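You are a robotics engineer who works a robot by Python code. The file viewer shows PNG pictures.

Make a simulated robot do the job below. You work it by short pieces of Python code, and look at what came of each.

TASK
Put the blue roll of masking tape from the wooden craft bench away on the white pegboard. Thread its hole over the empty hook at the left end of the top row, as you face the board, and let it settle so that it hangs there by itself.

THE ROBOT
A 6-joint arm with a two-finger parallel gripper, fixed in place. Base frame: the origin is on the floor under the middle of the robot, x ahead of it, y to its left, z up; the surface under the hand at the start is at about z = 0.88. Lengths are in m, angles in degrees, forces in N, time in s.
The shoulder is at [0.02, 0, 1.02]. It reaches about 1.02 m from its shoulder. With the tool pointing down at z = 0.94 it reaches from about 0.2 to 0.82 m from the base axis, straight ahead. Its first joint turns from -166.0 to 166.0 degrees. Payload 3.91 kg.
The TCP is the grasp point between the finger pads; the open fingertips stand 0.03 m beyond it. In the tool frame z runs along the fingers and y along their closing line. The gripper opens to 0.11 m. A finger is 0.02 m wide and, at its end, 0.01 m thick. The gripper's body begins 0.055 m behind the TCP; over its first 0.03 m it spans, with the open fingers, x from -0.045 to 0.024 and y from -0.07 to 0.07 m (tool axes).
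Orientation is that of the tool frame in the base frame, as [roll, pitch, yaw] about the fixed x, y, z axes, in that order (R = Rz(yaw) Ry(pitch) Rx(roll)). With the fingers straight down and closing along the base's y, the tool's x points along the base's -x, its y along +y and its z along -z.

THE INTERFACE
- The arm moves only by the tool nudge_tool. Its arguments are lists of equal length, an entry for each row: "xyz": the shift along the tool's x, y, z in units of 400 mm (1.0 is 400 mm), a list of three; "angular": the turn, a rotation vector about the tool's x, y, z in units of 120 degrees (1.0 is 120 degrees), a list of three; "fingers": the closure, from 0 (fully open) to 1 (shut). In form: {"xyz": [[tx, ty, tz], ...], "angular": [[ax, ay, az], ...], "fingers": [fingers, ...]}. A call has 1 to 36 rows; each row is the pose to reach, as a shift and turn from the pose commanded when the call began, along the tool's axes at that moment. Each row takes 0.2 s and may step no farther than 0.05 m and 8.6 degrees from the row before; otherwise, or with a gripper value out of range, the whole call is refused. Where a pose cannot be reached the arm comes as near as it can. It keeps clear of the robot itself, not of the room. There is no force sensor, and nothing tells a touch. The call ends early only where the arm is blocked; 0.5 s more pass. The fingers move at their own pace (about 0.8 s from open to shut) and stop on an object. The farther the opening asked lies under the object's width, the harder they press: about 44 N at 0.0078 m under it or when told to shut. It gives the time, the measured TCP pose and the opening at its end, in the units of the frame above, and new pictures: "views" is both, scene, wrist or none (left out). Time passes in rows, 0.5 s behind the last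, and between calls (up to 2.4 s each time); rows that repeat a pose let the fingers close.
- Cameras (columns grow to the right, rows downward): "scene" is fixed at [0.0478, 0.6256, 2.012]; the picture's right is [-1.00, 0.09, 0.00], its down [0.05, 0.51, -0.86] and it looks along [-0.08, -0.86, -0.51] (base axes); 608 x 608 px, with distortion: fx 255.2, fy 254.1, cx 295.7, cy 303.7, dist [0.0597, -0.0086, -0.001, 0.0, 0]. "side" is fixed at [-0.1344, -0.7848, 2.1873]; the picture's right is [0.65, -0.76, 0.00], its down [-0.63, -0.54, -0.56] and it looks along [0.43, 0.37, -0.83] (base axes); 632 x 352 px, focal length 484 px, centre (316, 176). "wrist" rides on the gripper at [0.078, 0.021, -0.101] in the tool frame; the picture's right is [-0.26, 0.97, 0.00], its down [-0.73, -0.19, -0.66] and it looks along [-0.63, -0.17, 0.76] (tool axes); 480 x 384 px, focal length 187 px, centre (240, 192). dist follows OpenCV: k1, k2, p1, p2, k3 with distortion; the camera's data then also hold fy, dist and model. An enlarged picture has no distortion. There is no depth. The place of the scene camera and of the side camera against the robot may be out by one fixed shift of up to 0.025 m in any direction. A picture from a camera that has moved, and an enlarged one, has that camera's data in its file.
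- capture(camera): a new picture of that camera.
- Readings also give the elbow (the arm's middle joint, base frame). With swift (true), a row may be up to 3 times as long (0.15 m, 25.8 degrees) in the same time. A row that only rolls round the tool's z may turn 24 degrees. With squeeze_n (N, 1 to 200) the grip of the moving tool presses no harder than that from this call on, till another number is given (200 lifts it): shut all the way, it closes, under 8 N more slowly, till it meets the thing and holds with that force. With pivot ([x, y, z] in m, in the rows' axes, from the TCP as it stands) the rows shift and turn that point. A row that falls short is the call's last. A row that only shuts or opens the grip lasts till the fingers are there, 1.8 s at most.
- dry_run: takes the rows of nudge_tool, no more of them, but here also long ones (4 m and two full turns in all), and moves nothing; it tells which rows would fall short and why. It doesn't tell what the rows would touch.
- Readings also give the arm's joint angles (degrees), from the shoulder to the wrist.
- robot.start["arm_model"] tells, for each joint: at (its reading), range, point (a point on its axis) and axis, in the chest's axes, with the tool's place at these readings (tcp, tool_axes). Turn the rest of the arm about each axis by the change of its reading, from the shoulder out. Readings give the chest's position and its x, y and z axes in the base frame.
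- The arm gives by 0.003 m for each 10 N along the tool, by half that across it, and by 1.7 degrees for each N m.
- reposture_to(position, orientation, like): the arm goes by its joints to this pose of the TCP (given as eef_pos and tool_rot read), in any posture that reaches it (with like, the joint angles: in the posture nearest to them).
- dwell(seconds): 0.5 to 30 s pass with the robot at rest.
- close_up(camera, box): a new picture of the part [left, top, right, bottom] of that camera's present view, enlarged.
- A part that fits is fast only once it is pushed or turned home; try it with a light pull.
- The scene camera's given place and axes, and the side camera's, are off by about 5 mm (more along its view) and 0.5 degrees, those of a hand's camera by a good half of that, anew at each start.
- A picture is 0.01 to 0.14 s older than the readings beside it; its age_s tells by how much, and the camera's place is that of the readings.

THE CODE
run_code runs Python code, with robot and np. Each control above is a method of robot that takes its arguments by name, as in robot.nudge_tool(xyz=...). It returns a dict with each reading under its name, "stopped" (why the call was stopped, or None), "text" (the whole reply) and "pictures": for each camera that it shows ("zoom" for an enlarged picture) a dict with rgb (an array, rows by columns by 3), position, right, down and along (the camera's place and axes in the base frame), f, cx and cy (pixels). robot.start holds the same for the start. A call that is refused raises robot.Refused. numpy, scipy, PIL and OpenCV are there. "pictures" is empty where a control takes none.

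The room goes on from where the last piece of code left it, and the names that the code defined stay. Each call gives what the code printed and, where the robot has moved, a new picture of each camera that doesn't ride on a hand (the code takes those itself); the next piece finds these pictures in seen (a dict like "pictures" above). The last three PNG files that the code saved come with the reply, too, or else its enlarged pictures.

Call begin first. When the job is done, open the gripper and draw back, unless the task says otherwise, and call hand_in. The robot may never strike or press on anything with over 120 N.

Request:
begin()

```text
The code runs in /workdir/runs/start0.
time: 0.0
eef_pos: [0.3231, -0.0571, 1.2762]
tool_rot: [179.9, 0.2, 180.0]
finger_gap: 0.11
joint angles: [10.8, -8.4, 0.0, 86.9, 0.0, 101.4, -10.8]
elbow: [-0.0695, 0.0219, 1.4307]
chest position: [0.0008, 0.0003, 1.0192]
chest axes: [[1.0, 0.0, 0.0], [0.0, 1.0, 0.0], [0.0, 0.0, 1.0]]
at 0 s; pictures: scene, side
```

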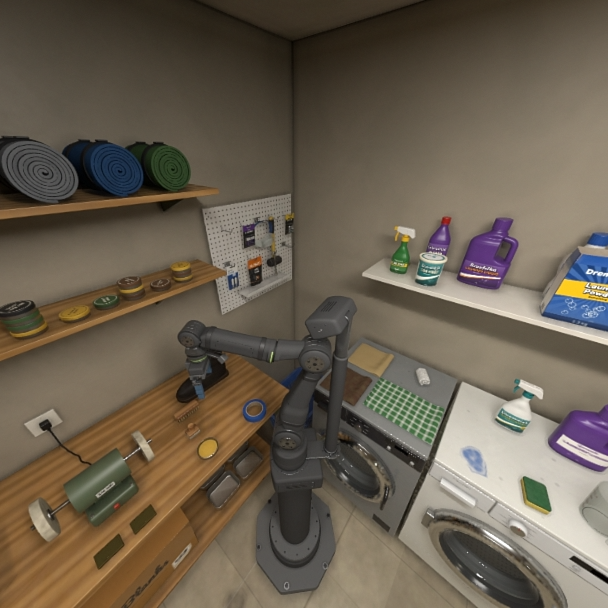

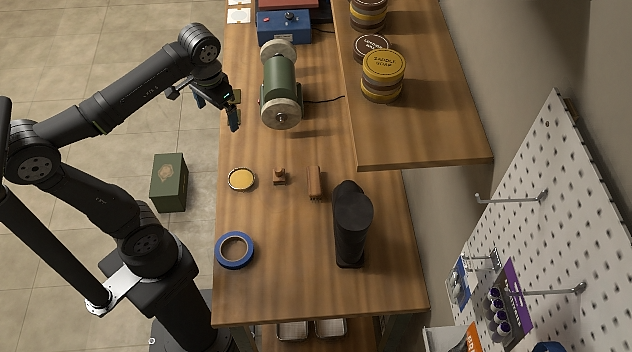

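```python
from PIL import Image
import pprint
s=robot.start
print({k:v for k,v in s.items() if k not in('pictures',)})
for k,p in s['pictures'].items():
    print(k,{a:b for a,b in p.items() if a!='rgb'})
w=robot.capture(camera='wrist')
print(w['text'])
for k,p in w['pictures'].items():
    print(k,{a:b for a,b in p.items() if a!='rgb'})
    Image.fromarray(p['rgb']).resize((960,768)).save('w.png')
z=robot.close_up(camera='scene',box=[190,180,310,330])
print(z['text'])
Image.fromarray(z['pictures']['zoom']['rgb']).save('z1.png')
print({a:b for a,b in z['pictures']['zoom'].items() if a!='rgb'})
z2=robot.close_up(camera='side',box=[420,150,632,352])
Image.fromarray(z2['pictures']['zoom']['rgb']).save('z2.png')
print({a:b for a,b in z2['pictures']['zoom'].items() if a!='rgb'})
```

```text
{'stopped': None, 'text': 'time: 0.0\neef_pos: [0.3231, -0.0571, 1.2762]\ntool_rot: [179.9, 0.2, 180.0]\nfinger_gap: 0.11\njoint angles: [10.8, -8.4, 0.0, 86.9, 0.0, 101.4, -10.8]\nelbow: [-0.0695, 0.0219, 1.4307]\nchest position: [0.0008, 0.0003, 1.0192]\nchest axes: [[1.0, 0.0, 0.0], [0.0, 1.0, 0.0], [0.0, 0.0, 1.0]]', 'time': 0.0, 'eef_pos': [0.3231, -0.0571, 1.2762], 'tool_rot': [179.9, 0.2, 180.0], 'finger_gap': 0.11, 'joint angles': [10.8, -8.4, 0.0, 86.9, 0.0, 101.4, -10.8], 'elbow': [-0.0695, 0.0219, 1.4307], 'chest position': [0.0008, 0.0003, 1.0192], 'chest axes': [[1.0, 0.0, 0.0], [0.0, 1.0, 0.0], [0.0, 0.0, 1.0]], 'arm_model': {'at': [10.81, -8.4, 0.0, 86.93, -0.02, 101.38, -10.76], 'range': [[-164.0, 164.0], [-84.0, 118.0], [0.0, 0.0], [2.0, 152.0], [-164.0, 164.0], [-115.0, 115.0], [-172.0, 172.0]], 'point': [[0.02, 0.0, -0.17], [0.02, 0.0, 0.0], [0.0019, 0.0035, 0.1246], [-0.0694, 0.0171, 0.4111], [0.0597, -0.0076, 0.4072], [0.3215, -0.0575, 0.4613], [0.3216, -0.0576, 0.3913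]], 'axis': [[0.0, 0.0, -1.0], [0.1875, 0.9823, 0.0], [0.0, 0.0, 0.0], [0.1875, 0.9823, 0.0], [0.9626, -0.1837, 0.1989], [0.1875, 0.9823, -0.0003], [0.0016, -0.0006, -1.0]], 'slides': [False, False, False, False, False, False, False], 'tcp': [0.3218, -0.0577, 0.2563], 'tool_axes': [[-1.0, 0.0009, -0.0016], [0.0009, 1.0, -0.0006], [0.0016, -0.0006, -1.0]]}}
scene {'position': array([0.0478, 0.6256, 2.012 ]), 'right': array([-0.9959,  0.091 ,  0.    ]), 'down': array([ 0.0465,  0.509 , -0.8595]), 'along': array([-0.0782, -0.856 , -0.5111]), 'f': 255.2, 'cx': 295.7, 'cy': 303.7, 'fy': 254.1, 'dist': array([ 0.0597, -0.0086, -0.001 ,  0.    ,  0.    ]), 'model': 'radial', 'age_s': 0.042}
wrist {'position': array([ 0.2434, -0.0371,  1.3792]), 'right': array([2.593e-01, 9.658e-01, 2.000e-04]), 'down': array([ 0.7277, -0.1954,  0.6574]), 'along': array([ 0.6349, -0.1703, -0.7536]), 'f': 186.7, 'cx': 240.0, 'cy': 192.0, 'age_s': 0.031}
side {'position': array([-0.1344, -0.7848,  2.1873]), 'right': array([ 0.6529, -0.7574,  0.    ]), 'down': array([-0.6251, -0.5389, -0.5647]), 'along': array([ 0.4277,  0.3687, -0.8253]), 'f': 483.6, 'cx': 316.0, 'cy': 176.0, 'age_s': 0.038}
taken
wrist {'position': array([ 0.2434, -0.0371,  1.3792]), 'right': array([2.593e-01, 9.658e-01, 2.000e-04]), 'down': array([ 0.7277, -0.1954,  0.6574]), 'along': array([ 0.6349, -0.1703, -0.7536]), 'f': 186.7, 'cx': 240.0, 'cy': 192.0, 'age_s': 0.031}
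4.09 times; it has an f, cx and cy of its own
{'position': array([0.0478, 0.6256, 2.012 ]), 'right': array([-0.9959,  0.091 ,  0.    ]), 'down': array([ 0.0465,  0.509 , -0.8595]), 'along': array([-0.0782, -0.856 , -0.5111]), 'f': 1042.6, 'cx': 488.4, 'cy': 500.1, 'age_s': 0.042}
{'position': array([-0.1344, -0.7848,  2.1873]), 'right': array([ 0.6529, -0.7574,  0.    ]), 'down': array([-0.6251, -0.5389, -0.5647]), 'along': array([ 0.4277,  0.3687, -0.8253]), 'f': 842.6, 'cx': 81.3, 'cy': 45.3, 'age_s': 0.038}
at 0 s; pictures: w.png, z1.png, z2.png
```

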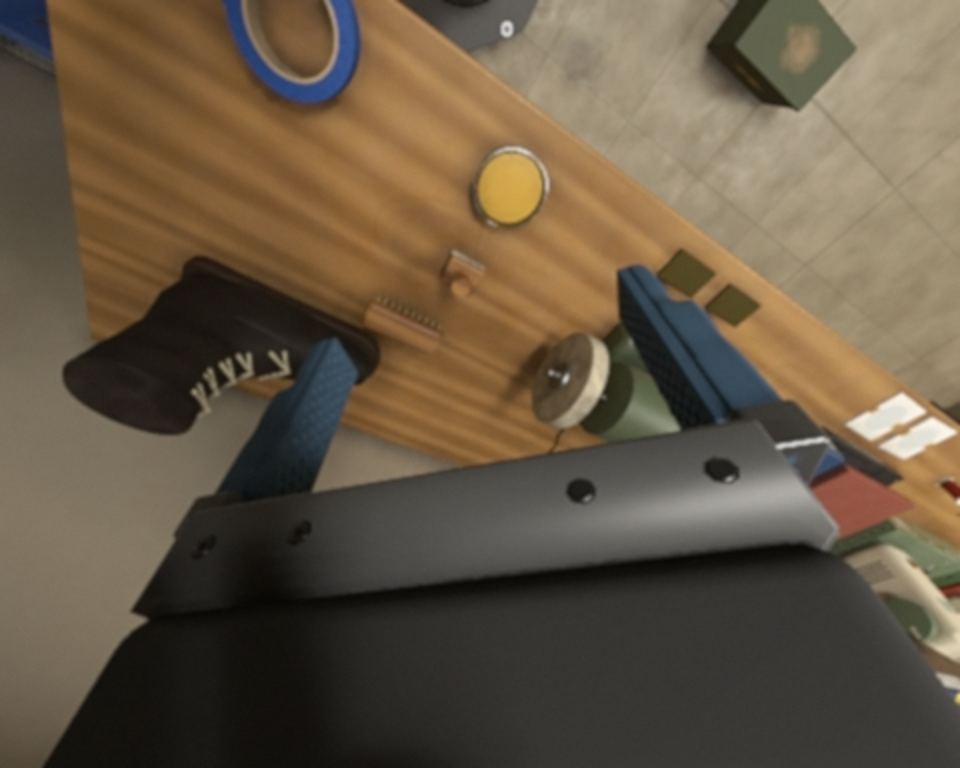

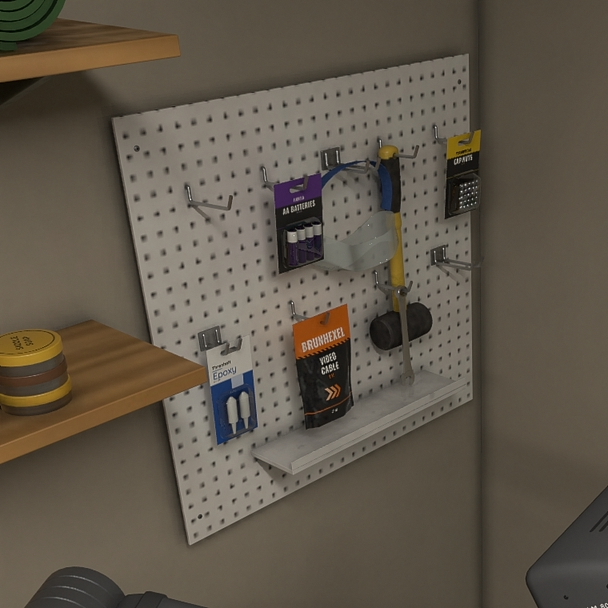

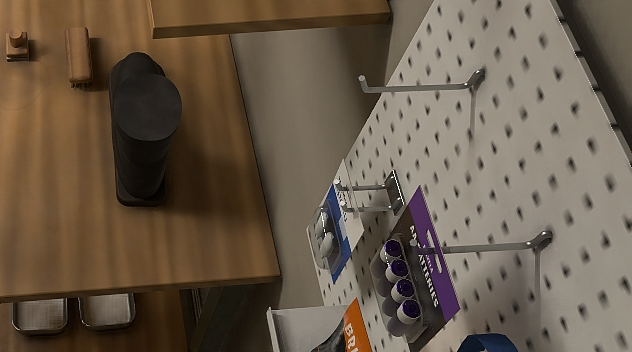

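```python
import cv2
from scipy.spatial.transform import Rotation as Rot
def ray(p,u,v):
    if 'dist' in p and p.get('dist') is not None:
        K=np.array([[p['f'],0,p['cx']],[0,p.get('fy',p['f']),p['cy']],[0,0,1]])
        x,y=cv2.undistortPoints(np.array([[[u,v]]],float),K,np.array(p['dist'],float))[0,0]
    else:
        x=(u-p['cx'])/p['f'];y=(v-p['cy'])/p['f']
    d=np.array(p['along'])+x*np.array(p['right'])+y*np.array(p['down'])
    return np.array(p['position']),d/np.linalg.norm(d)
def proj(p,X):
    d=np.array(X)-p['position']
    c=np.stack([d@p['right'],d@p['down'],d@p['along']],-1)
    x=c[...,0]/c[...,2];y=c[...,1]/c[...,2]
    if 'dist' in p and p.get('dist') is not None:
        k1,k2,p1,p2,k3=p['dist'];r2=x*x+y*y;m=1+k1*r2+k2*r2*r2+k3*r2**3
        x,y=x*m+2*p1*x*y+p2*(r2+2*x*x),y*m+p1*(r2+2*y*y)+2*p2*x*y
    return np.stack([p['cx']+p['f']*x,p['cy']+p.get('fy',p['f'])*y],-1)
def tri(rays):
    A=np.zeros((3,3));b=np.zeros(3)
    for o,d in rays:
        M=np.eye(3)-np.outer(d,d);A+=M;b+=M@o
    X=np.linalg.solve(A,b)
    return X,[round(float(np.linalg.norm(np.cross(X-o,d))),4) for o,d in rays]
def onz(p,u,v,z):
    o,d=ray(p,u,v);return o+d*(z-o[2])/d[2]
def zoom(cam,box,name):
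    z=robot.close_up(camera=cam,box=box)['pictures']['zoom']
    Image.fromarray(z['rgb']).save(name);return z
Z1=z['pictures']['zoom'];Z2=z2['pictures']['zoom']
W0=w['pictures']['wrist']
za=zoom('scene',[205,210,255,260],'za.png')
zb=zoom('side',[460,165,565,225],'zb.png')
zc=zoom('side',[182,220,287,280],'zc.png')
print(za['rgb'].shape,zb['rgb'].shape)
np.set_printoptions(precision=4,suppress=True)
print(tri([ray(Z1,231,196),ray(Z2,362,77)]))
print(tri([ray(Z1,229,209),ray(Z2,367,90)]))
print(tri([ray(Z1,191,203),ray(Z2,472,86)]))
print(tri([ray(Z1,113,117),ray(s['pictures']['side'],556,88)]))
print(tri([ray(s['pictures']['scene'],254.5,409),ray(s['pictures']['side'],234,248)]))
```

```text
(608, 608, 3) (352, 632, 3)
(array([ 0.2491, -0.7258,  1.6682]), [0.0019, 0.0019])
(array([ 0.2547, -0.7324,  1.6502]), [0.0018, 0.0018])
(array([ 0.3127, -0.7903,  1.6445]), [0.0009, 0.0009])
(array([ 0.3779, -0.7311,  1.7634]), [0.003, 0.003])
(array([ 0.1748, -0.2066,  0.9261]), [0.0013, 0.0013])
at 0 s; pictures: za.png, zb.png, zc.png
```

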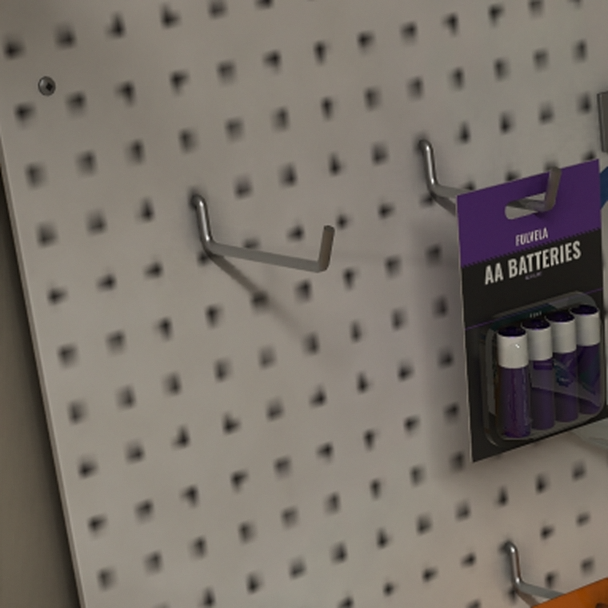

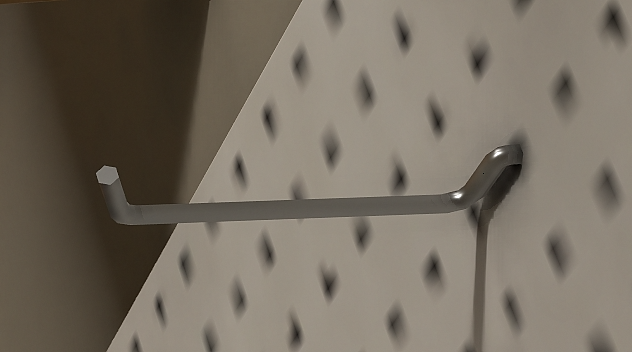

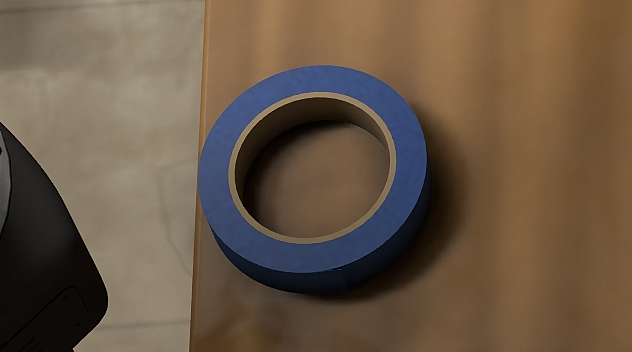

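```python
from scipy.optimize import least_squares
am=s['arm_model'];CH=np.array([0.0008,0.0003,1.0192])
q0=np.array(am['at']);PT=np.array(am['point']);AX=np.array(am['axis']);RG=np.array(am['range'])
T0=np.eye(4);T0[:3,:3]=Rot.from_matrix(np.array(am['tool_axes']).T).as_matrix();T0[:3,3]=am['tcp']
def fk(q,full=False):
    T=np.eye(4);pts=[]
    for i in range(7):
        pts.append(T[:3,:3]@PT[i]+T[:3,3]+CH)
        if i==2: continue
        R=Rot.from_rotvec(AX[i]/np.linalg.norm(AX[i])*np.radians(q[i]-q0[i])).as_matrix()
        A=np.eye(4);A[:3,:3]=R;A[:3,3]=PT[i]-R@PT[i];T=T@A
    T=T@T0
    return (T[:3,3]+CH,T[:3,:3],np.array(pts)) if full else (T[:3,3]+CH,T[:3,:3])
IDX=[0,1,3,4,5,6]
def ik(p,R,qi):
    def f(x):
        q=np.zeros(7);q[IDX]=x;pp,RR=fk(q)
        return np.r_[pp-p,0.2*Rot.from_matrix(RR@R.T).as_rotvec()]
    x0=np.clip(np.array(qi,float)[IDX],RG[IDX,0]+.01,RG[IDX,1]-.01)
    r=least_squares(f,x0,bounds=(RG[IDX,0],RG[IDX,1]),x_scale=50)
    q=np.zeros(7);q[IDX]=r.x
    return q,float(np.linalg.norm(r.fun))
print(fk(q0))
for e in [2,5,10,15,20,30,40]:
    q=q0.copy();q[3]=e;pts=fk(q,True)[2];print(e,np.linalg.norm(pts[5]-pts[1]))
sc=s['pictures']['scene'];sd=s['pictures']['side']
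print('hook tip',tri([ray(za,329,228),ray(zb,107,175)]))
print('hook bend',tri([ray(za,324,266),ray(zb,122,215)]))
print('hook base',tri([ray(za,209,247),ray(zb,460,202)]))
print('hook top',tri([ray(za,196,198),ray(zb,512,153)]))
print('shelf corner wall',tri([ray(Z1,92,321),ray(sd,494,158)]))
print('shelf corner front',tri([ray(Z1,206,365),ray(sd,357,166)]))
print('batt hook tip',tri([ray(za,556,169),ray(Z2,413,243)]))
print('bench corner',tri([ray(sc,289,390),ray(sd,211,324)]))
for u,v in [(199,170),(427,160),(322,66),(305,273),(235,168),(390,168)]:
    print(onz(zc,u,v,0.915))
zd=zoom('scene',[225,380,285,440],'zd.png')
ze=zoom('scene',[150,160,330,340],'ze.png')
```

```text
(array([ 0.3226, -0.0574,  1.2755]), array([[-1.    ,  0.0009,  0.0016],
       [ 0.0009,  1.    , -0.0006],
       [-0.0016, -0.0006, -1.    ]]))
2 0.8188054491035717
5 0.8165822081432448
10 0.8116348318748309
15 0.8051434206514776
20 0.7971203546350876
30 0.7765433613132058
40 0.7500607878207052
hook tip (array([ 0.2488, -0.7261,  1.6681]), [0.0024, 0.0024])
hook bend (array([ 0.254 , -0.732 ,  1.6509]), [0.0021, 0.0021])
hook base (array([ 0.3109, -0.7872,  1.6455]), [0.0024, 0.0024])
hook top (array([ 0.3137, -0.7899,  1.6659]), [0.0027, 0.0027])
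shelf corner wall (array([ 0.4409, -0.6935,  1.5206]), [0.0018, 0.0018])
shelf corner front (array([ 0.2721, -0.5273,  1.5242]), [0.0019, 0.0019])
batt hook tip (array([ 0.1591, -0.8152,  1.6696]), [0.0023, 0.0023])
bench corner (array([-0.0079, -0.3151,  0.9128]), [0.0057, 0.0057])
[ 0.1401 -0.1612  0.915 ]
[ 0.2172 -0.2424  0.915 ]
[ 0.2197 -0.1654  0.915 ]
[ 0.1363 -0.2404  0.915 ]
[ 0.1524 -0.1739  0.915 ]
[ 0.2022 -0.2317  0.915 ]
at 0 s; pictures: zd.png, ze.png
```

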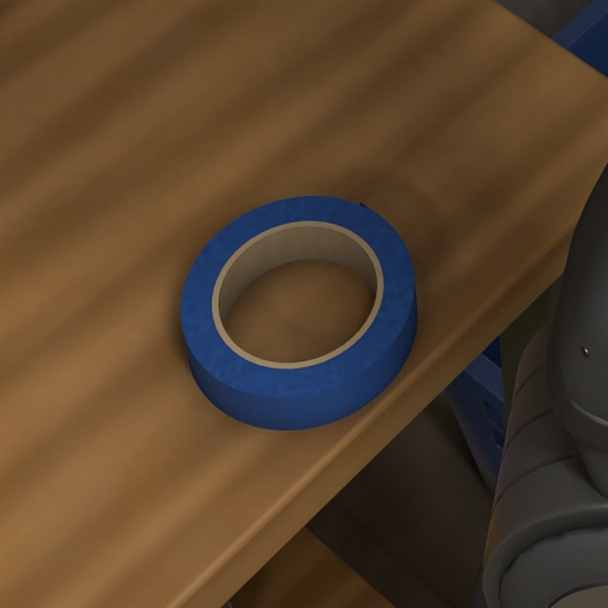

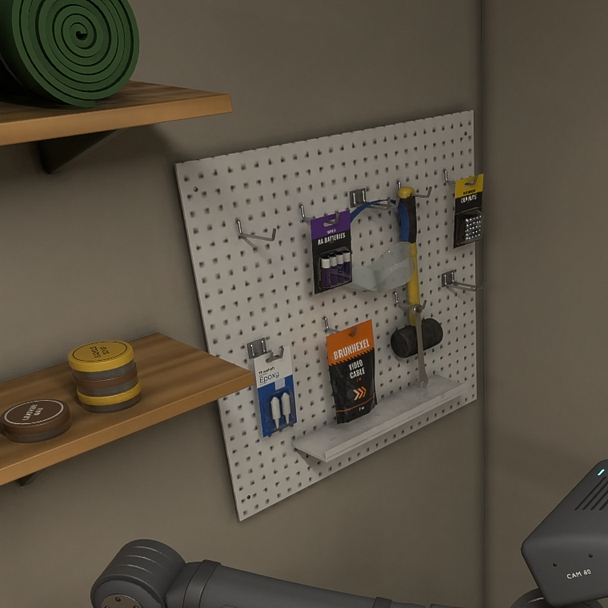

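```python
st={'r':s}
def pose():
    r=st['r'];return np.array(r['eef_pos']),Rot.from_euler('xyz',r['tool_rot'],degrees=True).as_matrix()
def show(r):
    print('t',r['time'],'pos',r['eef_pos'],'rot',r['tool_rot'],'gap',r['finger_gap'],'q',r['joint angles'],'stop',r['stopped'])
st['f']=0.0
def rows(p1,R1,step=0.03,astep=6,ease=True):
    p0,R0=pose()
    d=R0.T@(np.array(p1)-p0);rv=Rot.from_matrix(R0.T@R1).as_rotvec(degrees=True)
    n=max(1,int(np.ceil(max(np.linalg.norm(d)/step,np.linalg.norm(rv)/astep))))
    ss=np.arange(1,n+1)/n
    if ease and n>=3:
        inc=np.r_[0.5,np.ones(n-1),0.5];ss=np.cumsum(inc)/inc.sum()
    return [(d*a/0.4).tolist() for a in ss],[(rv*a/120).tolist() for a in ss]
def goto(p1,R1=None,f=None,step=0.03,astep=6,views='wrist',hold=1,**kw):
    if R1 is None:R1=pose()[1]
    if f is not None: st['f']=f
    while True:
        x,a=rows(p1,R1,step,astep)
        last=len(x)+hold<=36
        if last: x+= [x[-1]]*hold;a+=[a[-1]]*hold
        else: x=x[:30];a=a[:30]
        r=robot.nudge_tool(xyz=x,angular=a,fingers=[st['f']]*len(x),views=views,**kw);st['r']=r
        if last or r['stopped']: break
    show(r);return r
def dry(p1,R1,step=0.03,astep=6):
    x,a=rows(p1,R1,step,astep)
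    return robot.dry_run(xyz=x,angular=a,fingers=[st['f']]*len(x))['text']
def down(yaw):  # yaw 0 = start orientation
    return Rot.from_euler('z',yaw,degrees=True).as_matrix()@np.diag([-1,1,-1.])
def wsave(r,name,k=2):
    p=r['pictures']['wrist'];Image.fromarray(p['rgb']).resize((480*k,384*k),Image.BICUBIC).save(name);return p
print(dry([0.26,-0.20,1.16],down(-45)))
r=goto([0.26,-0.20,1.16],down(-45));print(r['text'])
W1=wsave(r,'w1.png')
```

```text
would fall short: row 2, 3, 4, 5, 6, 7, 8, 9 (row 2: the arm would meet the robot's body; short by 0.015 m and 4.0 degrees; another posture of the arm reaches the last pose)
t 0.8 pos [0.3146, -0.0733, 1.2643] rot [-180.0, 0.0, 175.2] gap 0.11 q [14.0, -9.1, 0.0, 89.3, 0.1, 99.8, -9.1] stop None
time: 0.8
eef_pos: [0.3146, -0.0733, 1.2643]
tool_rot: [-180.0, 0.0, 175.2]
finger_gap: 0.11
joint angles: [14.0, -9.1, 0.0, 89.3, 0.1, 99.8, -9.1]
elbow: [-0.0741, 0.024, 1.4307]
out of reach, approached as far as the arm can: row 2 (row 2: the arm would meet the robot's body; short by 0.015 m and 4.0 degrees)
joints allow a turn about the tool's z of: [180.0, -160.0]
chest position: [0.0008, 0.0003, 1.0192]
chest axes: [[1.0, 0.0, 0.0], [0.0, 1.0, 0.0], [0.0, 0.0, 1.0]]
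at 1 s; pictures: scene, side, w1.png
```

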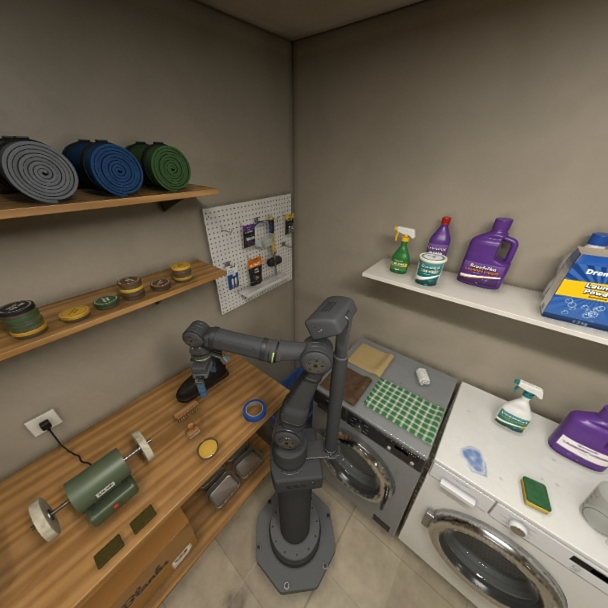

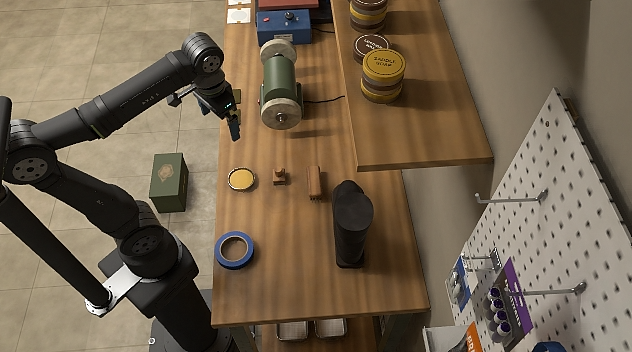

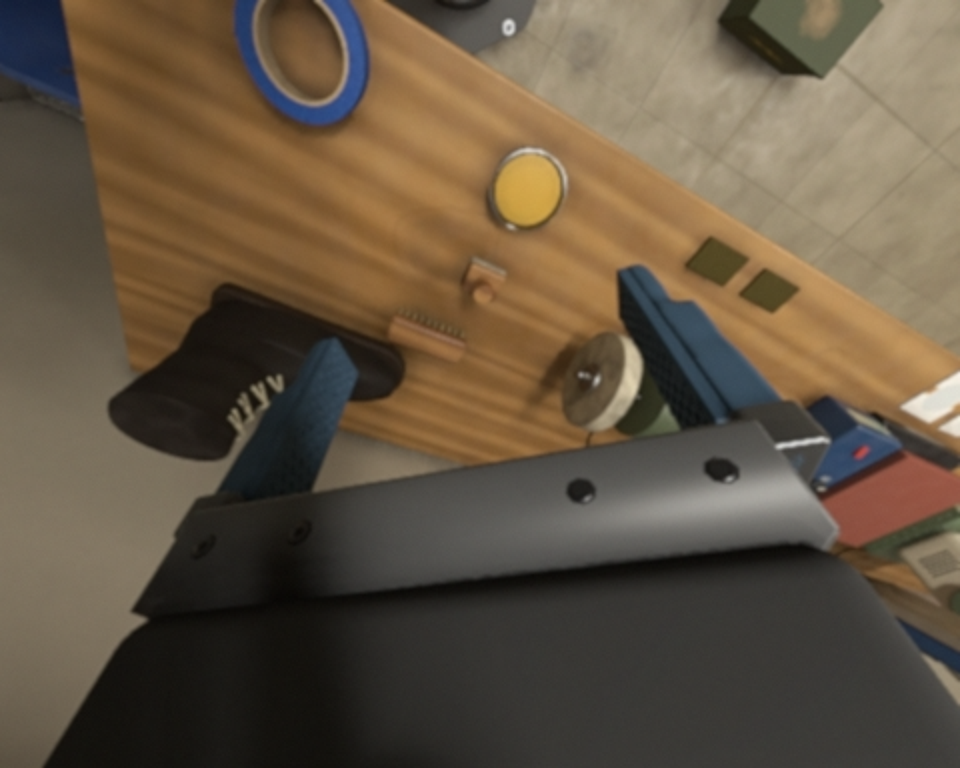

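```python
W1=r['pictures']['wrist']
def qnow(): return np.array(st['r']['joint angles'])
def path_rows(wps,step=0.03,astep=6):
    p0,R0=pose();X=[];A=[];pp,RP=p0,R0
    for p1,R1 in wps:
        p1=np.array(p1,float)
        rv=Rot.from_matrix(RP.T@R1).as_rotvec()
        n=max(1,int(np.ceil(max(np.linalg.norm(p1-pp)/step,np.degrees(np.linalg.norm(rv))/astep))))
        for a in np.arange(1,n+1)/n:
            p=pp+(p1-pp)*a;R=RP@Rot.from_rotvec(rv*a).as_matrix()
            X.append((R0.T@(p-p0)/0.4).tolist());A.append((Rot.from_matrix(R0.T@R).as_rotvec(degrees=True)/120).tolist())
        pp,RP=p1,R1
    return X,A
def dryp(wps,step=0.045,astep=8):
    X,A=path_rows(wps,step,astep)
    return len(X),robot.dry_run(xyz=X,angular=A,fingers=[st['f']]*len(X))['text']
for p,y in [([0.26,-0.2,1.16],-45),([0.30,-0.2,1.16],-45),([0.26,-0.2,1.08],-45),([0.21,-0.24,1.02],-45),([0.21,-0.24,0.92],-45),([0.14,-0.17,0.92],-45)]:
    q,e=ik(np.array(p),down(y),qnow());print(p,q.round(1),e,fk(q,True)[2][3])
print(dryp([([0.36,-0.08,1.2],down(-5)),([0.30,-0.2,1.14],down(-45))]))
print(dryp([([0.36,-0.08,1.2],down(-5)),([0.30,-0.2,1.14],down(-45)),([0.25,-0.2,1.08],down(-45)),([0.21,-0.24,1.02],down(-45)),([0.21,-0.24,0.92],down(-45))]))
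print('boot top',tri([ray(sc,218,358),ray(sd,353,211)]), tri([ray(W0,62,190),ray(sd,353,211)]))
print('mast',tri([ray(sc,332,455),ray(sd,97,303)]))
```

```text
[0.26, -0.2, 1.16] [ 39.9  -7.4   0.  102.7  -0.   84.7   5.1] 1.602556359561516e-08 [-0.0432  0.0539  1.4319]
[0.3, -0.2, 1.16] [35.7 -2.9  0.  98.9 -0.  83.9  9.3] 1.164184264875543e-10 [-0.0206  0.03    1.4372]
[0.26, -0.2, 1.08] [ 39.9  -4.1   0.  111.9  -0.   72.2   5.1] 2.2247936798388737e-12 [-0.0249  0.0386  1.436 ]
[0.21, -0.24, 1.02] [ 51.8  -0.5   0.  118.4  -0.   62.1  -6.8] 2.701206413684289e-09 [0.0001 0.0266 1.4389]
[0.21, -0.24, 0.92] [ 51.8  11.4   0.  125.4  -0.   43.3  -6.8] 7.559786018978757e-13 [ 0.054  -0.0418  1.4368]
[0.14, -0.17, 0.92] [ 55.   -1.8   0.  138.8  -0.   43.  -10. ] 6.097432290993545e-13 [-0.0038  0.0354  1.4381]
(8, 'every row is in reach')
(15, 'every row is in reach')
boot top (array([ 0.3902, -0.4368,  1.0758]), [0.0272, 0.0272]) (array([ 0.396 , -0.4451,  1.0993]), [0.0115, 0.0115])
mast (array([-0.1746, -0.0011,  0.8477]), [0.0041, 0.0041])
at 1 s; pictures: scene, side
```

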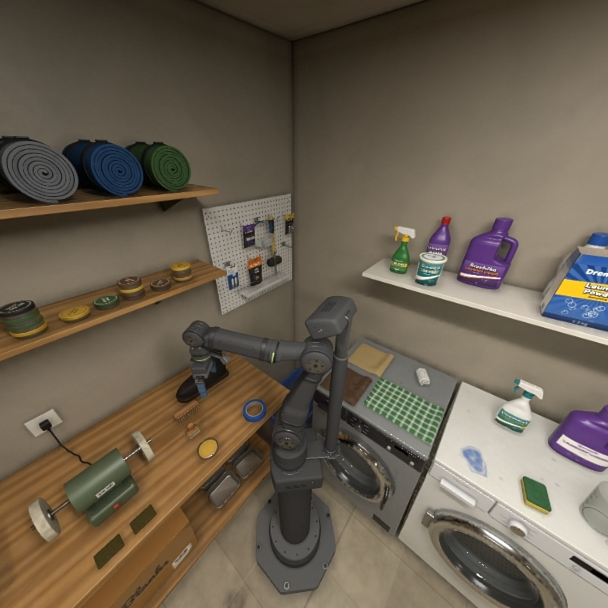

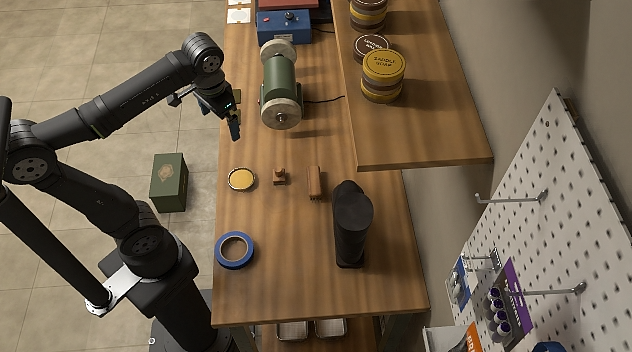

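```python
def go(wps,f=None,step=0.03,astep=6,views='wrist',hold=1,**kw):
    if f is not None: st['f']=f
    X,A=path_rows(wps,step,astep)
    X+=[X[-1]]*hold;A+=[A[-1]]*hold
    assert len(X)<=36,len(X)
    t=robot.dry_run(xyz=X,angular=A,fingers=[st['f']]*len(X))['text']
    if 'every row is in reach' not in t: raise RuntimeError(t)
    r=robot.nudge_tool(xyz=X,angular=A,fingers=[st['f']]*len(X),views=views,**kw);st['r']=r
    show(r)
    ex=[l for l in r['text'].split('\n') if l.split(':')[0] not in('time','eef_pos','tool_rot','finger_gap','joint angles','elbow','chest position','chest axes')]
    if ex: print(ex)
    return r
r=go([([0.36,-0.08,1.2],down(-5)),([0.30,-0.2,1.14],down(-45))]);W2=wsave(r,'w2.png')
r=go([([0.25,-0.2,1.08],down(-45)),([0.225,-0.245,1.03],down(-45))]);W3=wsave(r,'w3.png')
```

```text
t 3.3 pos [0.297, -0.2012, 1.1387] rot [179.7, 0.2, 134.8] gap 0.11 q [36.0, -2.4, 0.0, 101.7, 0.2, 80.5, 9.1] stop None
["joints allow a turn about the tool's z of: [160.0, -180.0]"]
t 5.0 pos [0.2264, -0.2448, 1.0307] rot [-180.0, -0.2, 134.9] gap 0.11 q [49.8, 0.7, 0.0, 115.6, 0.0, 63.9, -4.7] stop None
["joints allow a turn about the tool's z of: [170.0, -160.0]"]
at 5 s; pictures: scene, side, w2.png, w3.png
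```

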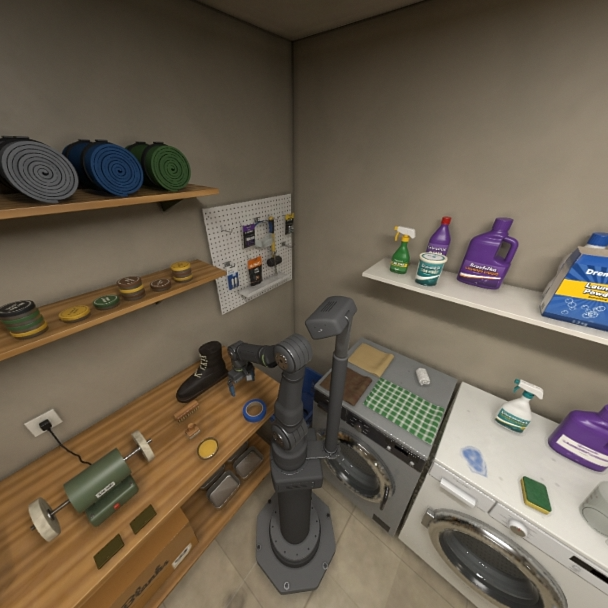

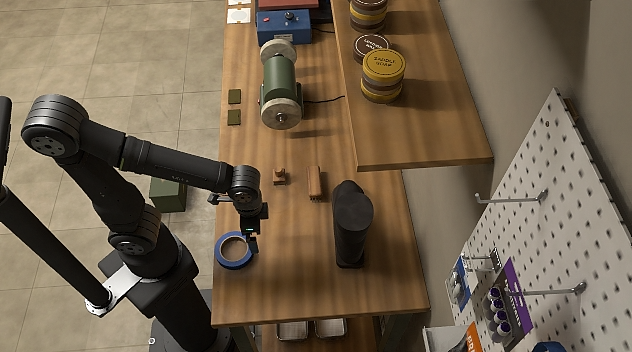

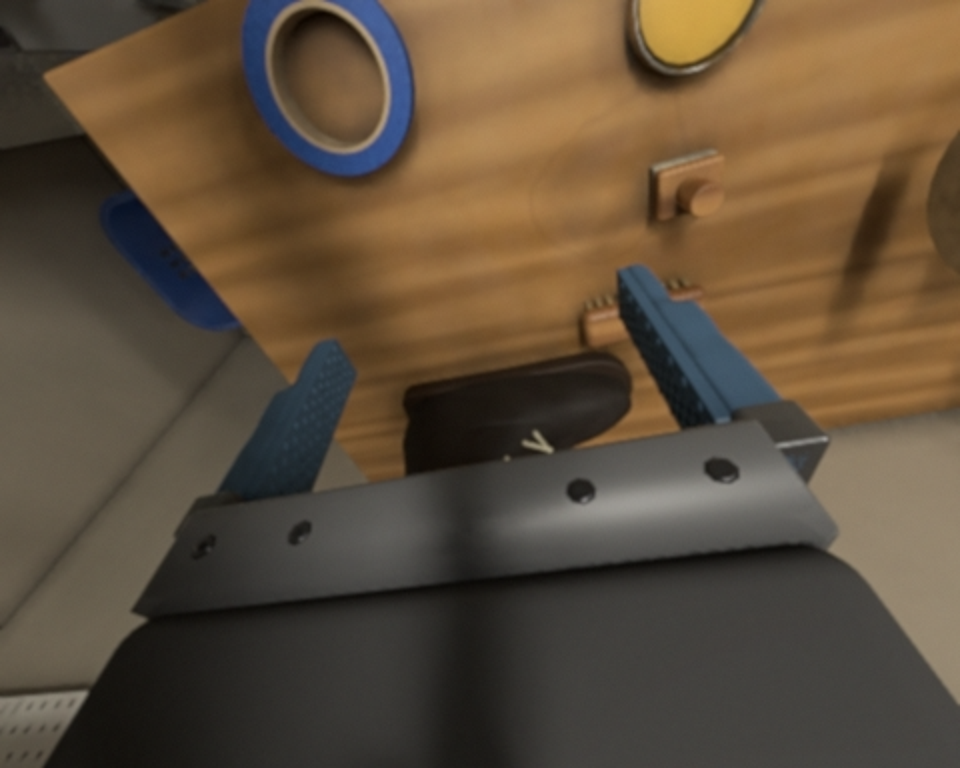

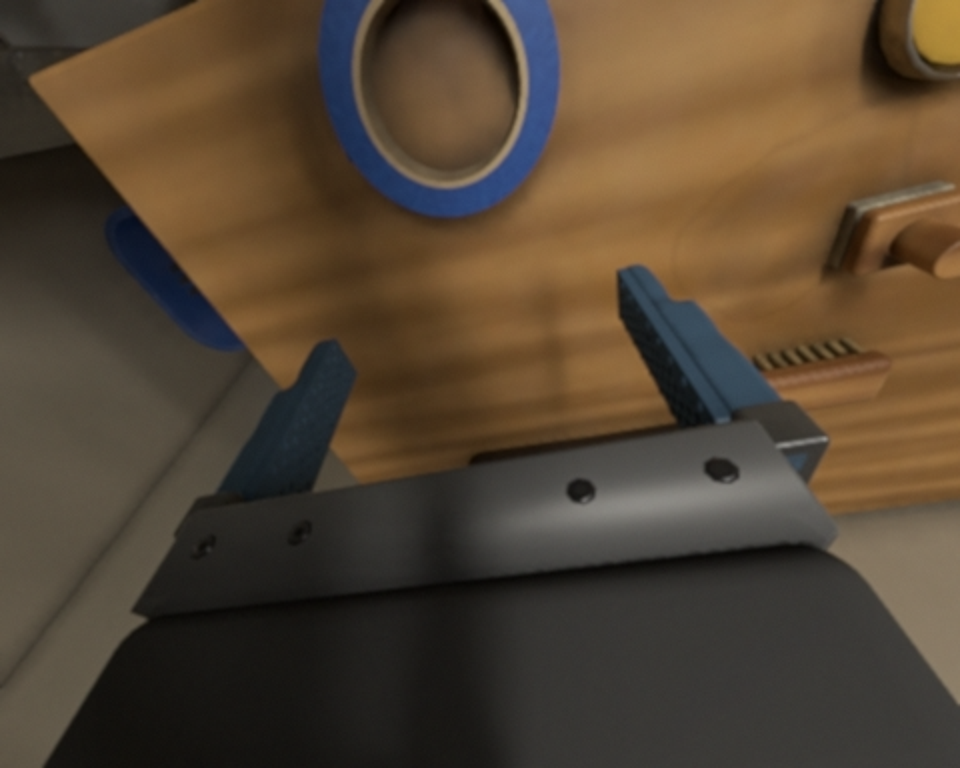

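```python
def bluemask(rgb,k=4):
    im=cv2.resize(rgb,None,fx=k,fy=k,interpolation=cv2.INTER_CUBIC).astype(float)
    return ((im[...,2]-im[...,0])/(im.sum(-1)+30)>0.06).astype(np.uint8)
def contours(p,c,k=4):
    m=bluemask(p['rgb'],k);H,Wd=m.shape
    u,v=proj(p,c)*k
    # inner = non-blue component containing the centre
    n,lab=cv2.connectedComponents(1-m,connectivity=4)
    l=lab[int(np.clip(v,2,H-1)),int(u)]
    cs,_=cv2.findContours((lab==l).astype(np.uint8),cv2.RETR_EXTERNAL,cv2.CHAIN_APPROX_NONE)
    c0=max(cs,key=len)[:,0,:].astype(float)
    c0=c0[(c0[:,1]>3)]
    return ((c0+0.5)/k)[::max(1,len(c0)//80)]
C0=np.array([0.176,-0.204,0.915])
cont={n:contours(p,C0) for n,p in dict(W0=W0,W1=W1,W2=W2,W3=W3,zc=zc,zd=zd).items()}
cams=dict(W0=W0,W1=W1,W2=W2,W3=W3,zc=zc,zd=zd)
def fitc(names,off=0.0):
    def f(x):
        res=[]
        for n in names:
            P=np.array([onz(cams[n],u-off,v-off,x[2]) for u,v in cont[n]])
            res+=list(np.linalg.norm(P[:,:2]-x[:2],axis=1)-x[3])
        return np.array(res)
    r=least_squares(f,[*C0,0.04],loss='soft_l1',f_scale=0.001);return r.x,np.std(r.fun)
for nm in (['W0','W1','W2','W3'],['W2','W3'],['W1','W3'],['zc','zd']):
    print(nm,fitc(nm),fitc(nm,0.5))
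x=fitc(['W0','W1','W2','W3'])[0]
for u,v in [(319,50),(559,70),(450,217),(353,70),(362,70),(520,80)]:
    P=onz(W3,u/2,v/2,x[2]);print(P,np.linalg.norm(P[:2]-x[:2]))
print('bench corner',tri([ray(W2,22,38),ray(W3,14,39.5)]))
print('knob',tri([ray(W0,230,143),ray(W2,352,100),ray(W3,474,127)]))
```

```text
['W0', 'W1', 'W2', 'W3'] (array([ 0.1761, -0.1938,  0.9147,  0.0415]), np.float64(0.0013283699490716791)) (array([ 0.1757, -0.1935,  0.9167,  0.0411]), np.float64(0.001347919878671329))
['W2', 'W3'] (array([ 0.1748, -0.193 ,  0.9147,  0.0408]), np.float64(0.0004279448893385936)) (array([ 0.1742, -0.1928,  0.9152,  0.0406]), np.float64(0.00041010296325265784))
['W1', 'W3'] (array([ 0.1755, -0.1942,  0.9095,  0.0418]), np.float64(0.0011418967652156533)) (array([ 0.175 , -0.194 ,  0.9115,  0.0414]), np.float64(0.0011705804503838338))
['zc', 'zd'] (array([ 0.1745, -0.2076,  0.9268,  0.0411]), np.float64(0.0003100241831835107)) (array([ 0.1745, -0.2074,  0.9274,  0.0411]), np.float64(0.00023067786198508058))
[ 0.1218 -0.2059  0.9147] 0.05561141350958182
[ 0.217  -0.1588  0.9147] 0.05387673440598867
[ 0.2031 -0.2395  0.9147] 0.053083646893427254
[ 0.1367 -0.205   0.9147] 0.040894008701074215
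[ 0.1402 -0.203   0.9147] 0.03698185532589272
[ 0.2037 -0.1704  0.9147] 0.03623726238293756
bench corner (array([-0.0371, -0.3116,  0.8557]), [0.0008, 0.0008])
knob (array([ 0.4479, -0.1165,  0.9334]), [0.0034, 0.0015, 0.002])
at 5 s; pictures: none, as the robot has not moved
```

```python
zf=zoom('scene',[212,255,262,305],'zf.png')
zg=zoom('side',[425,235,530,295],'zg.png')
SH=np.array([0.0003,0.0146,-0.012])
# tape height from fixed cams
for p,(u,v),(u2,v2) in [(zc,(305,273),(307,294)),(zd,(283,397),(289,430))]:
    P=onz(p,u,v,0.9268)
    hs=np.linspace(0.01,0.05,81);e=[np.linalg.norm(onz(p,u2,v2,0.9268-h)[:2]-np.array([0.1745,-0.2076])) for h in hs]
    r0=np.linalg.norm(P[:2]-np.array([0.1745,-0.2076]));print('R',r0,'h',hs[np.argmin(np.abs(np.array(e)-r0))])
tv=np.array([1,1,0])/2**.5;nv=np.array([-1,1,0])/2**.5
def tnz(X): return np.array([X@tv,X@nv,X[2]])
def xyz(t,n,z): return t*tv+n*nv+np.array([0,0,z])
```

```text
R 0.055544029007263025 h 0.0245
R 0.05603315726277544 h 0.0245
at 5 s; pictures: zf.png, zg.png
```

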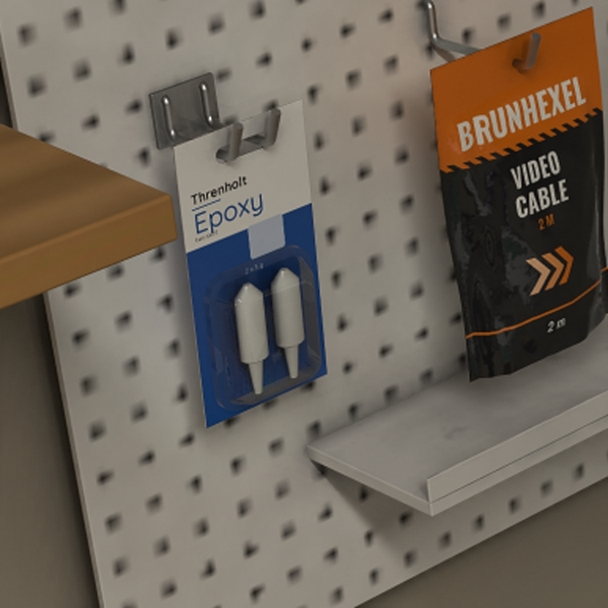

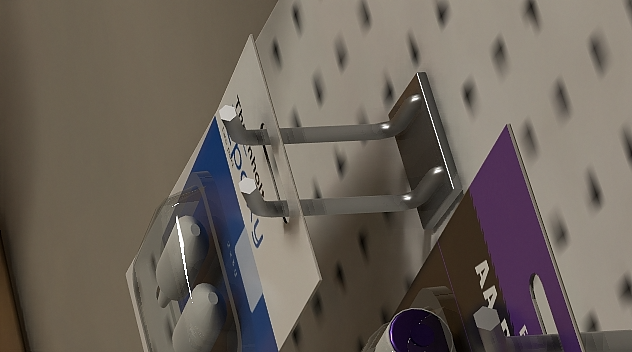

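```python
def T2(a,b):
    X,e=tri([a,b]);return tnz(X+SH),e
print('hook tip',T2(ray(za,329,228),ray(zb,107,175)))
print('hook bend',T2(ray(za,324,266),ray(zb,122,215)))
print('hook base',T2(ray(za,209,247),ray(zb,460,202)))
print('hook top',T2(ray(za,196,198),ray(zb,512,153)))
print('epoxy tip L',T2(ray(zf,237,125),ray(zg,227,112)))
print('epoxy tip R',T2(ray(zf,274,112),ray(zg,247,186)))
print('epoxy card L',T2(ray(zf,174,147),ray(zg,251,35)))
print('plate',T2(ray(zf,149,95),ray(zg,417,72)))
print('batt card TL',T2(ray(za,456,196),ray(zg,508,124)))
print('shelf corner',T2(ray(Z1,206,365),ray(sd,357,166)))
print('board corner',T2(ray(Z1,113,117),ray(sd,556,88)))
def Rhang(th,psi=0,roll=0,sgn=1):
    # tool z toward the board, pitched up th, yawed psi (to the right); ring centre on tool's sgn*y side, "up"
    a=np.radians(th);b=np.radians(psi)
    h=-nv*np.cos(b)-tv*np.sin(b)
    z=h*np.cos(a)+np.array([0,0,1])*np.sin(a)
    up=-h*np.sin(a)+np.array([0,0,1])*np.cos(a)
    up=Rot.from_rotvec(z*np.radians(roll)).apply(up)
    y=sgn*up;return np.c_[np.cross(y,z),y,z]
for th,psi in [(5,0),(10,0),(15,0),(8,8),(10,5),(5,10)]:
  for sgn in (1,-1):
    R=Rhang(th,psi,0,sgn)
    C=xyz(-0.328,-0.722,1.635);p=C-0.0465*sgn*R[:,1]-0.021*R[:,2]
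    q,e=ik(p,R,[75,30,0,30,-30*1,-30,90*sgn]);print(th,psi,sgn,tnz(p),q.round(0),round(e,4),'cam dir',tnz(R[:,0]))
```

```text
hook tip (array([-0.3269, -0.6792,  1.6561]), [0.0024, 0.0024])
hook bend (array([-0.3274, -0.6871,  1.6389]), [0.0021, 0.0021])
hook base (array([-0.3262, -0.7663,  1.6335]), [0.0024, 0.0024])
hook top (array([-0.3262, -0.7703,  1.6539]), [0.0027, 0.0027])
epoxy tip L (array([-0.3161, -0.7146,  1.452 ]), [0.0018, 0.0018])
epoxy tip R (array([-0.338 , -0.715 ,  1.4515]), [0.0019, 0.0019])
epoxy card L (array([-0.2903, -0.7294,  1.4455]), [0.0015, 0.0015])
plate (array([-0.3089, -0.7699,  1.4547]), [0.0021, 0.0021])
batt card TL (array([-0.411 , -0.6984,  1.6506]), [0.0021, 0.0021])
shelf corner (array([-0.1699, -0.5551,  1.5122]), [0.0019, 0.0019])
board corner (array([-0.2392, -0.7741,  1.7514]), [0.003, 0.003])
5 0 1 [-0.328  -0.7051  1.5868] [ 78.  32.   0.  40. -77. -27. 172.] 0.0697 cam dir [ 1. -0.  0.]
5 0 -1 [-0.328  -0.7051  1.5868] [  80.   42.    0.   11. -126.  -45.   50.] 0.0 cam dir [-1.  0.  0.]
10 0 1 [-0.328  -0.7094  1.5856] [ 78.  33.   0.  38. -75. -28. 172.] 0.0553 cam dir [1. 0. 0.]
10 0 -1 [-0.328  -0.7094  1.5856] [  80.   40.    0.   17. -117.  -39.   40.] 0.0 cam dir [-1. -0.  0.]
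15 0 1 [-0.328  -0.7138  1.5846] [ 78.  35.   0.  36. -73. -28. 172.] 0.0414 cam dir [1. 0. 0.]
15 0 -1 [-0.328  -0.7138  1.5846] [  79.   39.    0.   21. -107.  -35.   30.] 0.0 cam dir [-1. -0.  0.]
8 8 1 [-0.326  -0.7078  1.586 ] [77. 37.  0. 22. 49. 33. 49.] 0.0 cam dir [ 0.9903 -0.1392 -0.    ]
8 8 -1 [-0.326  -0.7078  1.586 ] [  77.   37.    0.   22. -131.  -33.   49.] 0.0 cam dir [-0.9903  0.1392  0.    ]
10 5 1 [-0.3269 -0.7094  1.5856] [ 77.  32.   0.  39. -76. -22. 172.] 0.0504 cam dir [ 0.9962 -0.0872 -0.    ]
10 5 -1 [-0.3269 -0.7094  1.5856] [  78.   38.    0.   22. -122.  -34.   43.] 0.0 cam dir [-0.9962  0.0872  0.    ]
5 10 1 [-0.3251 -0.7054  1.5868] [77. 37.  0. 20. 40. 35. 57.] 0.0 cam dir [ 0.9848 -0.1736  0.    ]
5 10 -1 [-0.3251 -0.7054  1.5868] [  77.   37.    0.   20. -139.  -35.   57.] 0.0 cam dir [-0.9848  0.1736  0.    ]
at 5 s; pictures: none, as the robot has not moved
```

```python
Cg=np.array([0.175,-0.193,0.915]);Rg=down(-45)
pg=Cg-0.0465*Rg[:,1]
print(pg)
r=go([([pg[0]+0.03,pg[1],1.01],Rg),([pg[0],pg[1],0.975],Rg)],f=0.53,step=0.02,hold=3);W4=wsave(r,'w4.png')
cams['W4']=W4
cont['W4']=contours(W4,Cg+0.02*Rg[:,1])
zh=zoom('side',[182,215,287,275],'zh.png')
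zi=zoom('scene',[225,370,285,430],'zi.png')
```

```text
[ 0.1421 -0.2259  0.915 ]
t 7.1 pos [0.1434, -0.2266, 0.9749] rot [-179.8, 0.1, 134.9] gap 0.0521 q [61.3, -2.8, 0.0, 128.4, -0.3, 54.2, -16.1] stop None
["joints allow a turn about the tool's z of: [180.0, -150.0]"]
at 7 s; pictures: scene, side, w4.png, zh.png, zi.png
```

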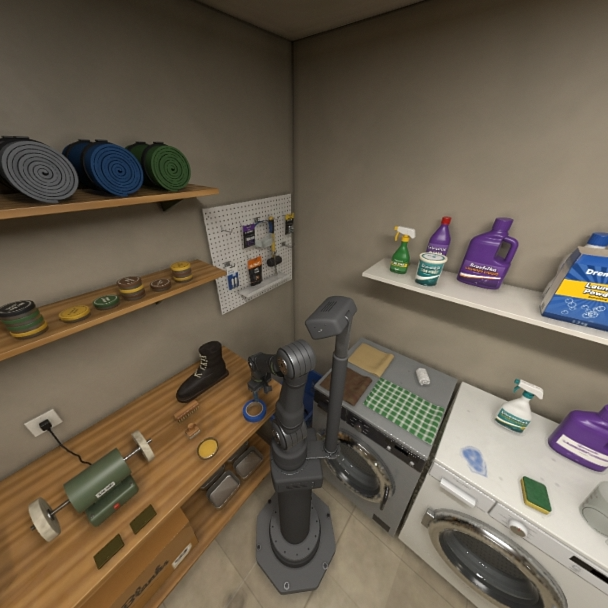

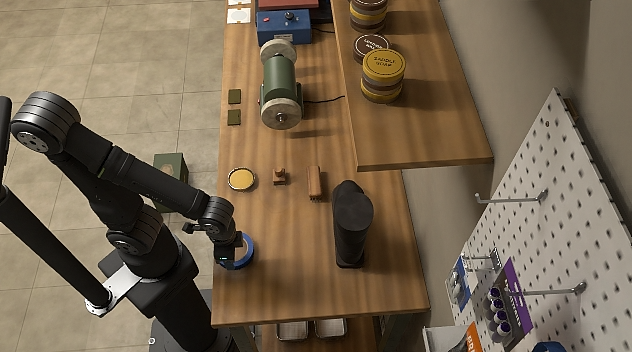

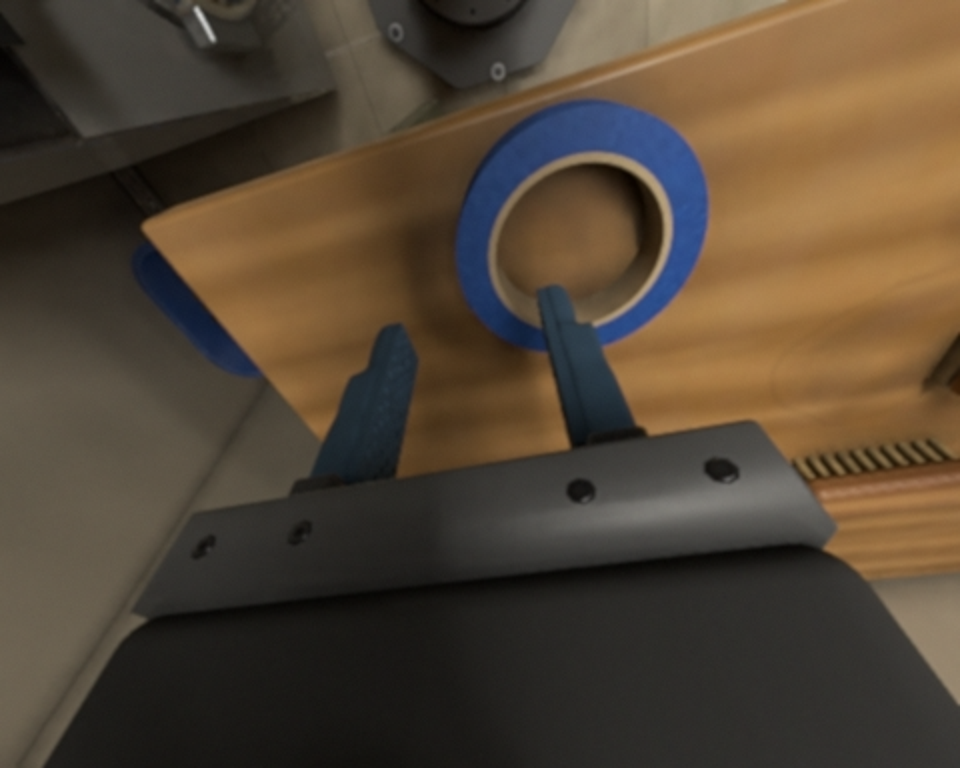

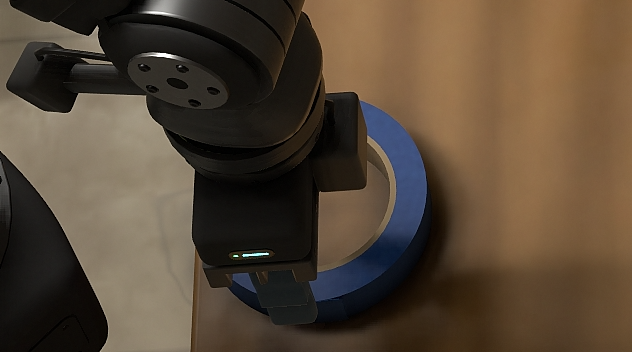

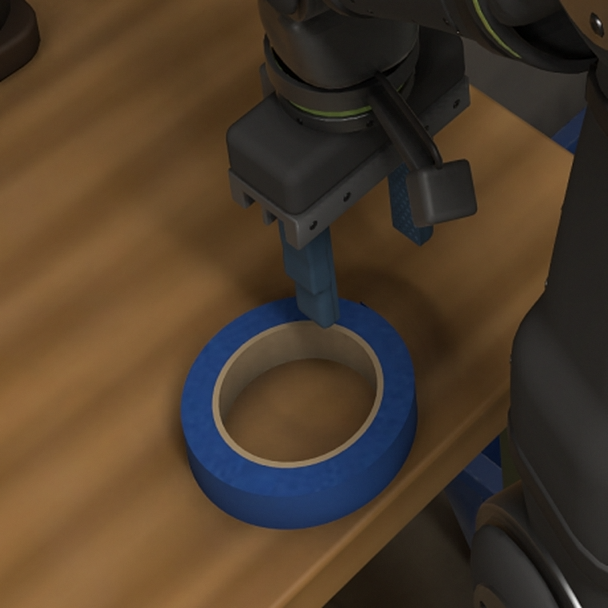

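```python
c=cont['W4'];cont['W4']=c[~((c[:,0]>262)&(c[:,0]<302)&(c[:,1]>138))]
for nm in (['W4'],['W2','W3','W4'],['W3','W4'],['W2','W4'],['W0','W1','W2','W3','W4']):
    print(nm,fitc(nm),fitc(nm,0.5))
print('bench corner',tri([ray(W2,22,38),ray(W3,14,39.5),ray(W4,70.5,113.5)]))
p,R=pose()
for sg in (1,-1):
    for dx in (0.01,-0.01):
        X=p+R@np.array([dx,sg*0.026,0.03]);print(sg,dx,proj(W4,X)*2,proj(zi,X-SH),proj(zh,X-SH))
# radius fixed from the fixed cams
def fitr(n,rad=0.0410):
    def f(x):
        P=np.array([onz(cams[n],u,v,x[2]) for u,v in cont[n]]);return np.linalg.norm(P[:,:2]-x[:2],axis=1)-rad
    return least_squares(f,C0,loss='soft_l1',f_scale=0.001).x
for n in ['W2','W3','W4']: print(n,fitr(n))
```

```text
['W4'] (array([ 0.1016, -0.1557,  1.0777,  0.    ]), np.float64(3.1606383798110145e-10)) (array([ 0.1016, -0.1557,  1.0777,  0.    ]), np.float64(3.2066780423587566e-10))
['W2', 'W3', 'W4'] (array([ 0.1742, -0.1934,  0.9108,  0.0413]), np.float64(0.0005258397563236209)) (array([ 0.1735, -0.1932,  0.9109,  0.0413]), np.float64(0.0005373096456205477))
['W3', 'W4'] (array([ 0.1744, -0.1932,  0.9095,  0.0415]), np.float64(0.00012135959943769484)) (array([ 0.1739, -0.1931,  0.9092,  0.0414]), np.float64(0.00013401044135681202))
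['W2', 'W4'] (array([ 0.1739, -0.1938,  0.9109,  0.0415]), np.float64(0.0004382613315943806)) (array([ 0.1732, -0.1936,  0.911 ,  0.0414]), np.float64(0.00042837002236503335))
['W0', 'W1', 'W2', 'W3', 'W4'] (array([ 0.1751, -0.1946,  0.9102,  0.042 ]), np.float64(0.0013760210422529924)) (array([ 0.1745, -0.1946,  0.911 ,  0.0418]), np.float64(0.0014673675022653543))
bench corner (array([-0.0166, -0.299 ,  0.882 ]), [0.0009, 0.0009, 0.0001])
1 0.01 [541.9067 285.5371] [335.4831 333.5613] [284.4188 208.109 ]
1 -0.01 [549.2343 328.4014] [307.1369 311.2049] [326.6447 205.3111]
-1 0.01 [415.1155 316.0452] [413.1423 265.1524] [281.1139 309.6738]
-1 -0.01 [431.801  354.2631] [384.8848 243.9666] [324.2833 306.753 ]
W2 [ 0.175  -0.1934  0.9153]
W3 [ 0.1746 -0.1928  0.9124]
W4 [ 0.1736 -0.1929  0.9113]
at 7 s; pictures: none, as the robot has not moved
```

```python
Cg=np.array([0.174,-0.193,0.9105]);SH=np.array([-0.0005,0.0146,-0.016])
pg=Cg-0.0468*Rg[:,1];pg[2]=0.920
r=go([(pg+[0,0,0.025],Rg),(pg,Rg)],step=0.01,hold=2);W5=wsave(r,'w5.png')
zi=zoom('scene',[225,370,285,430],'zi.png')
```

```text
t 9.0 pos [0.1417, -0.226, 0.9202] rot [-179.7, 0.1, 134.9] gap 0.0521 q [61.7, 5.1, 0.0, 132.4, -0.3, 42.4, -16.4] stop None
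["joints allow a turn about the tool's z of: [190.0, -150.0]"]
at 9 s; pictures: scene, side, w5.png, zi.png
```

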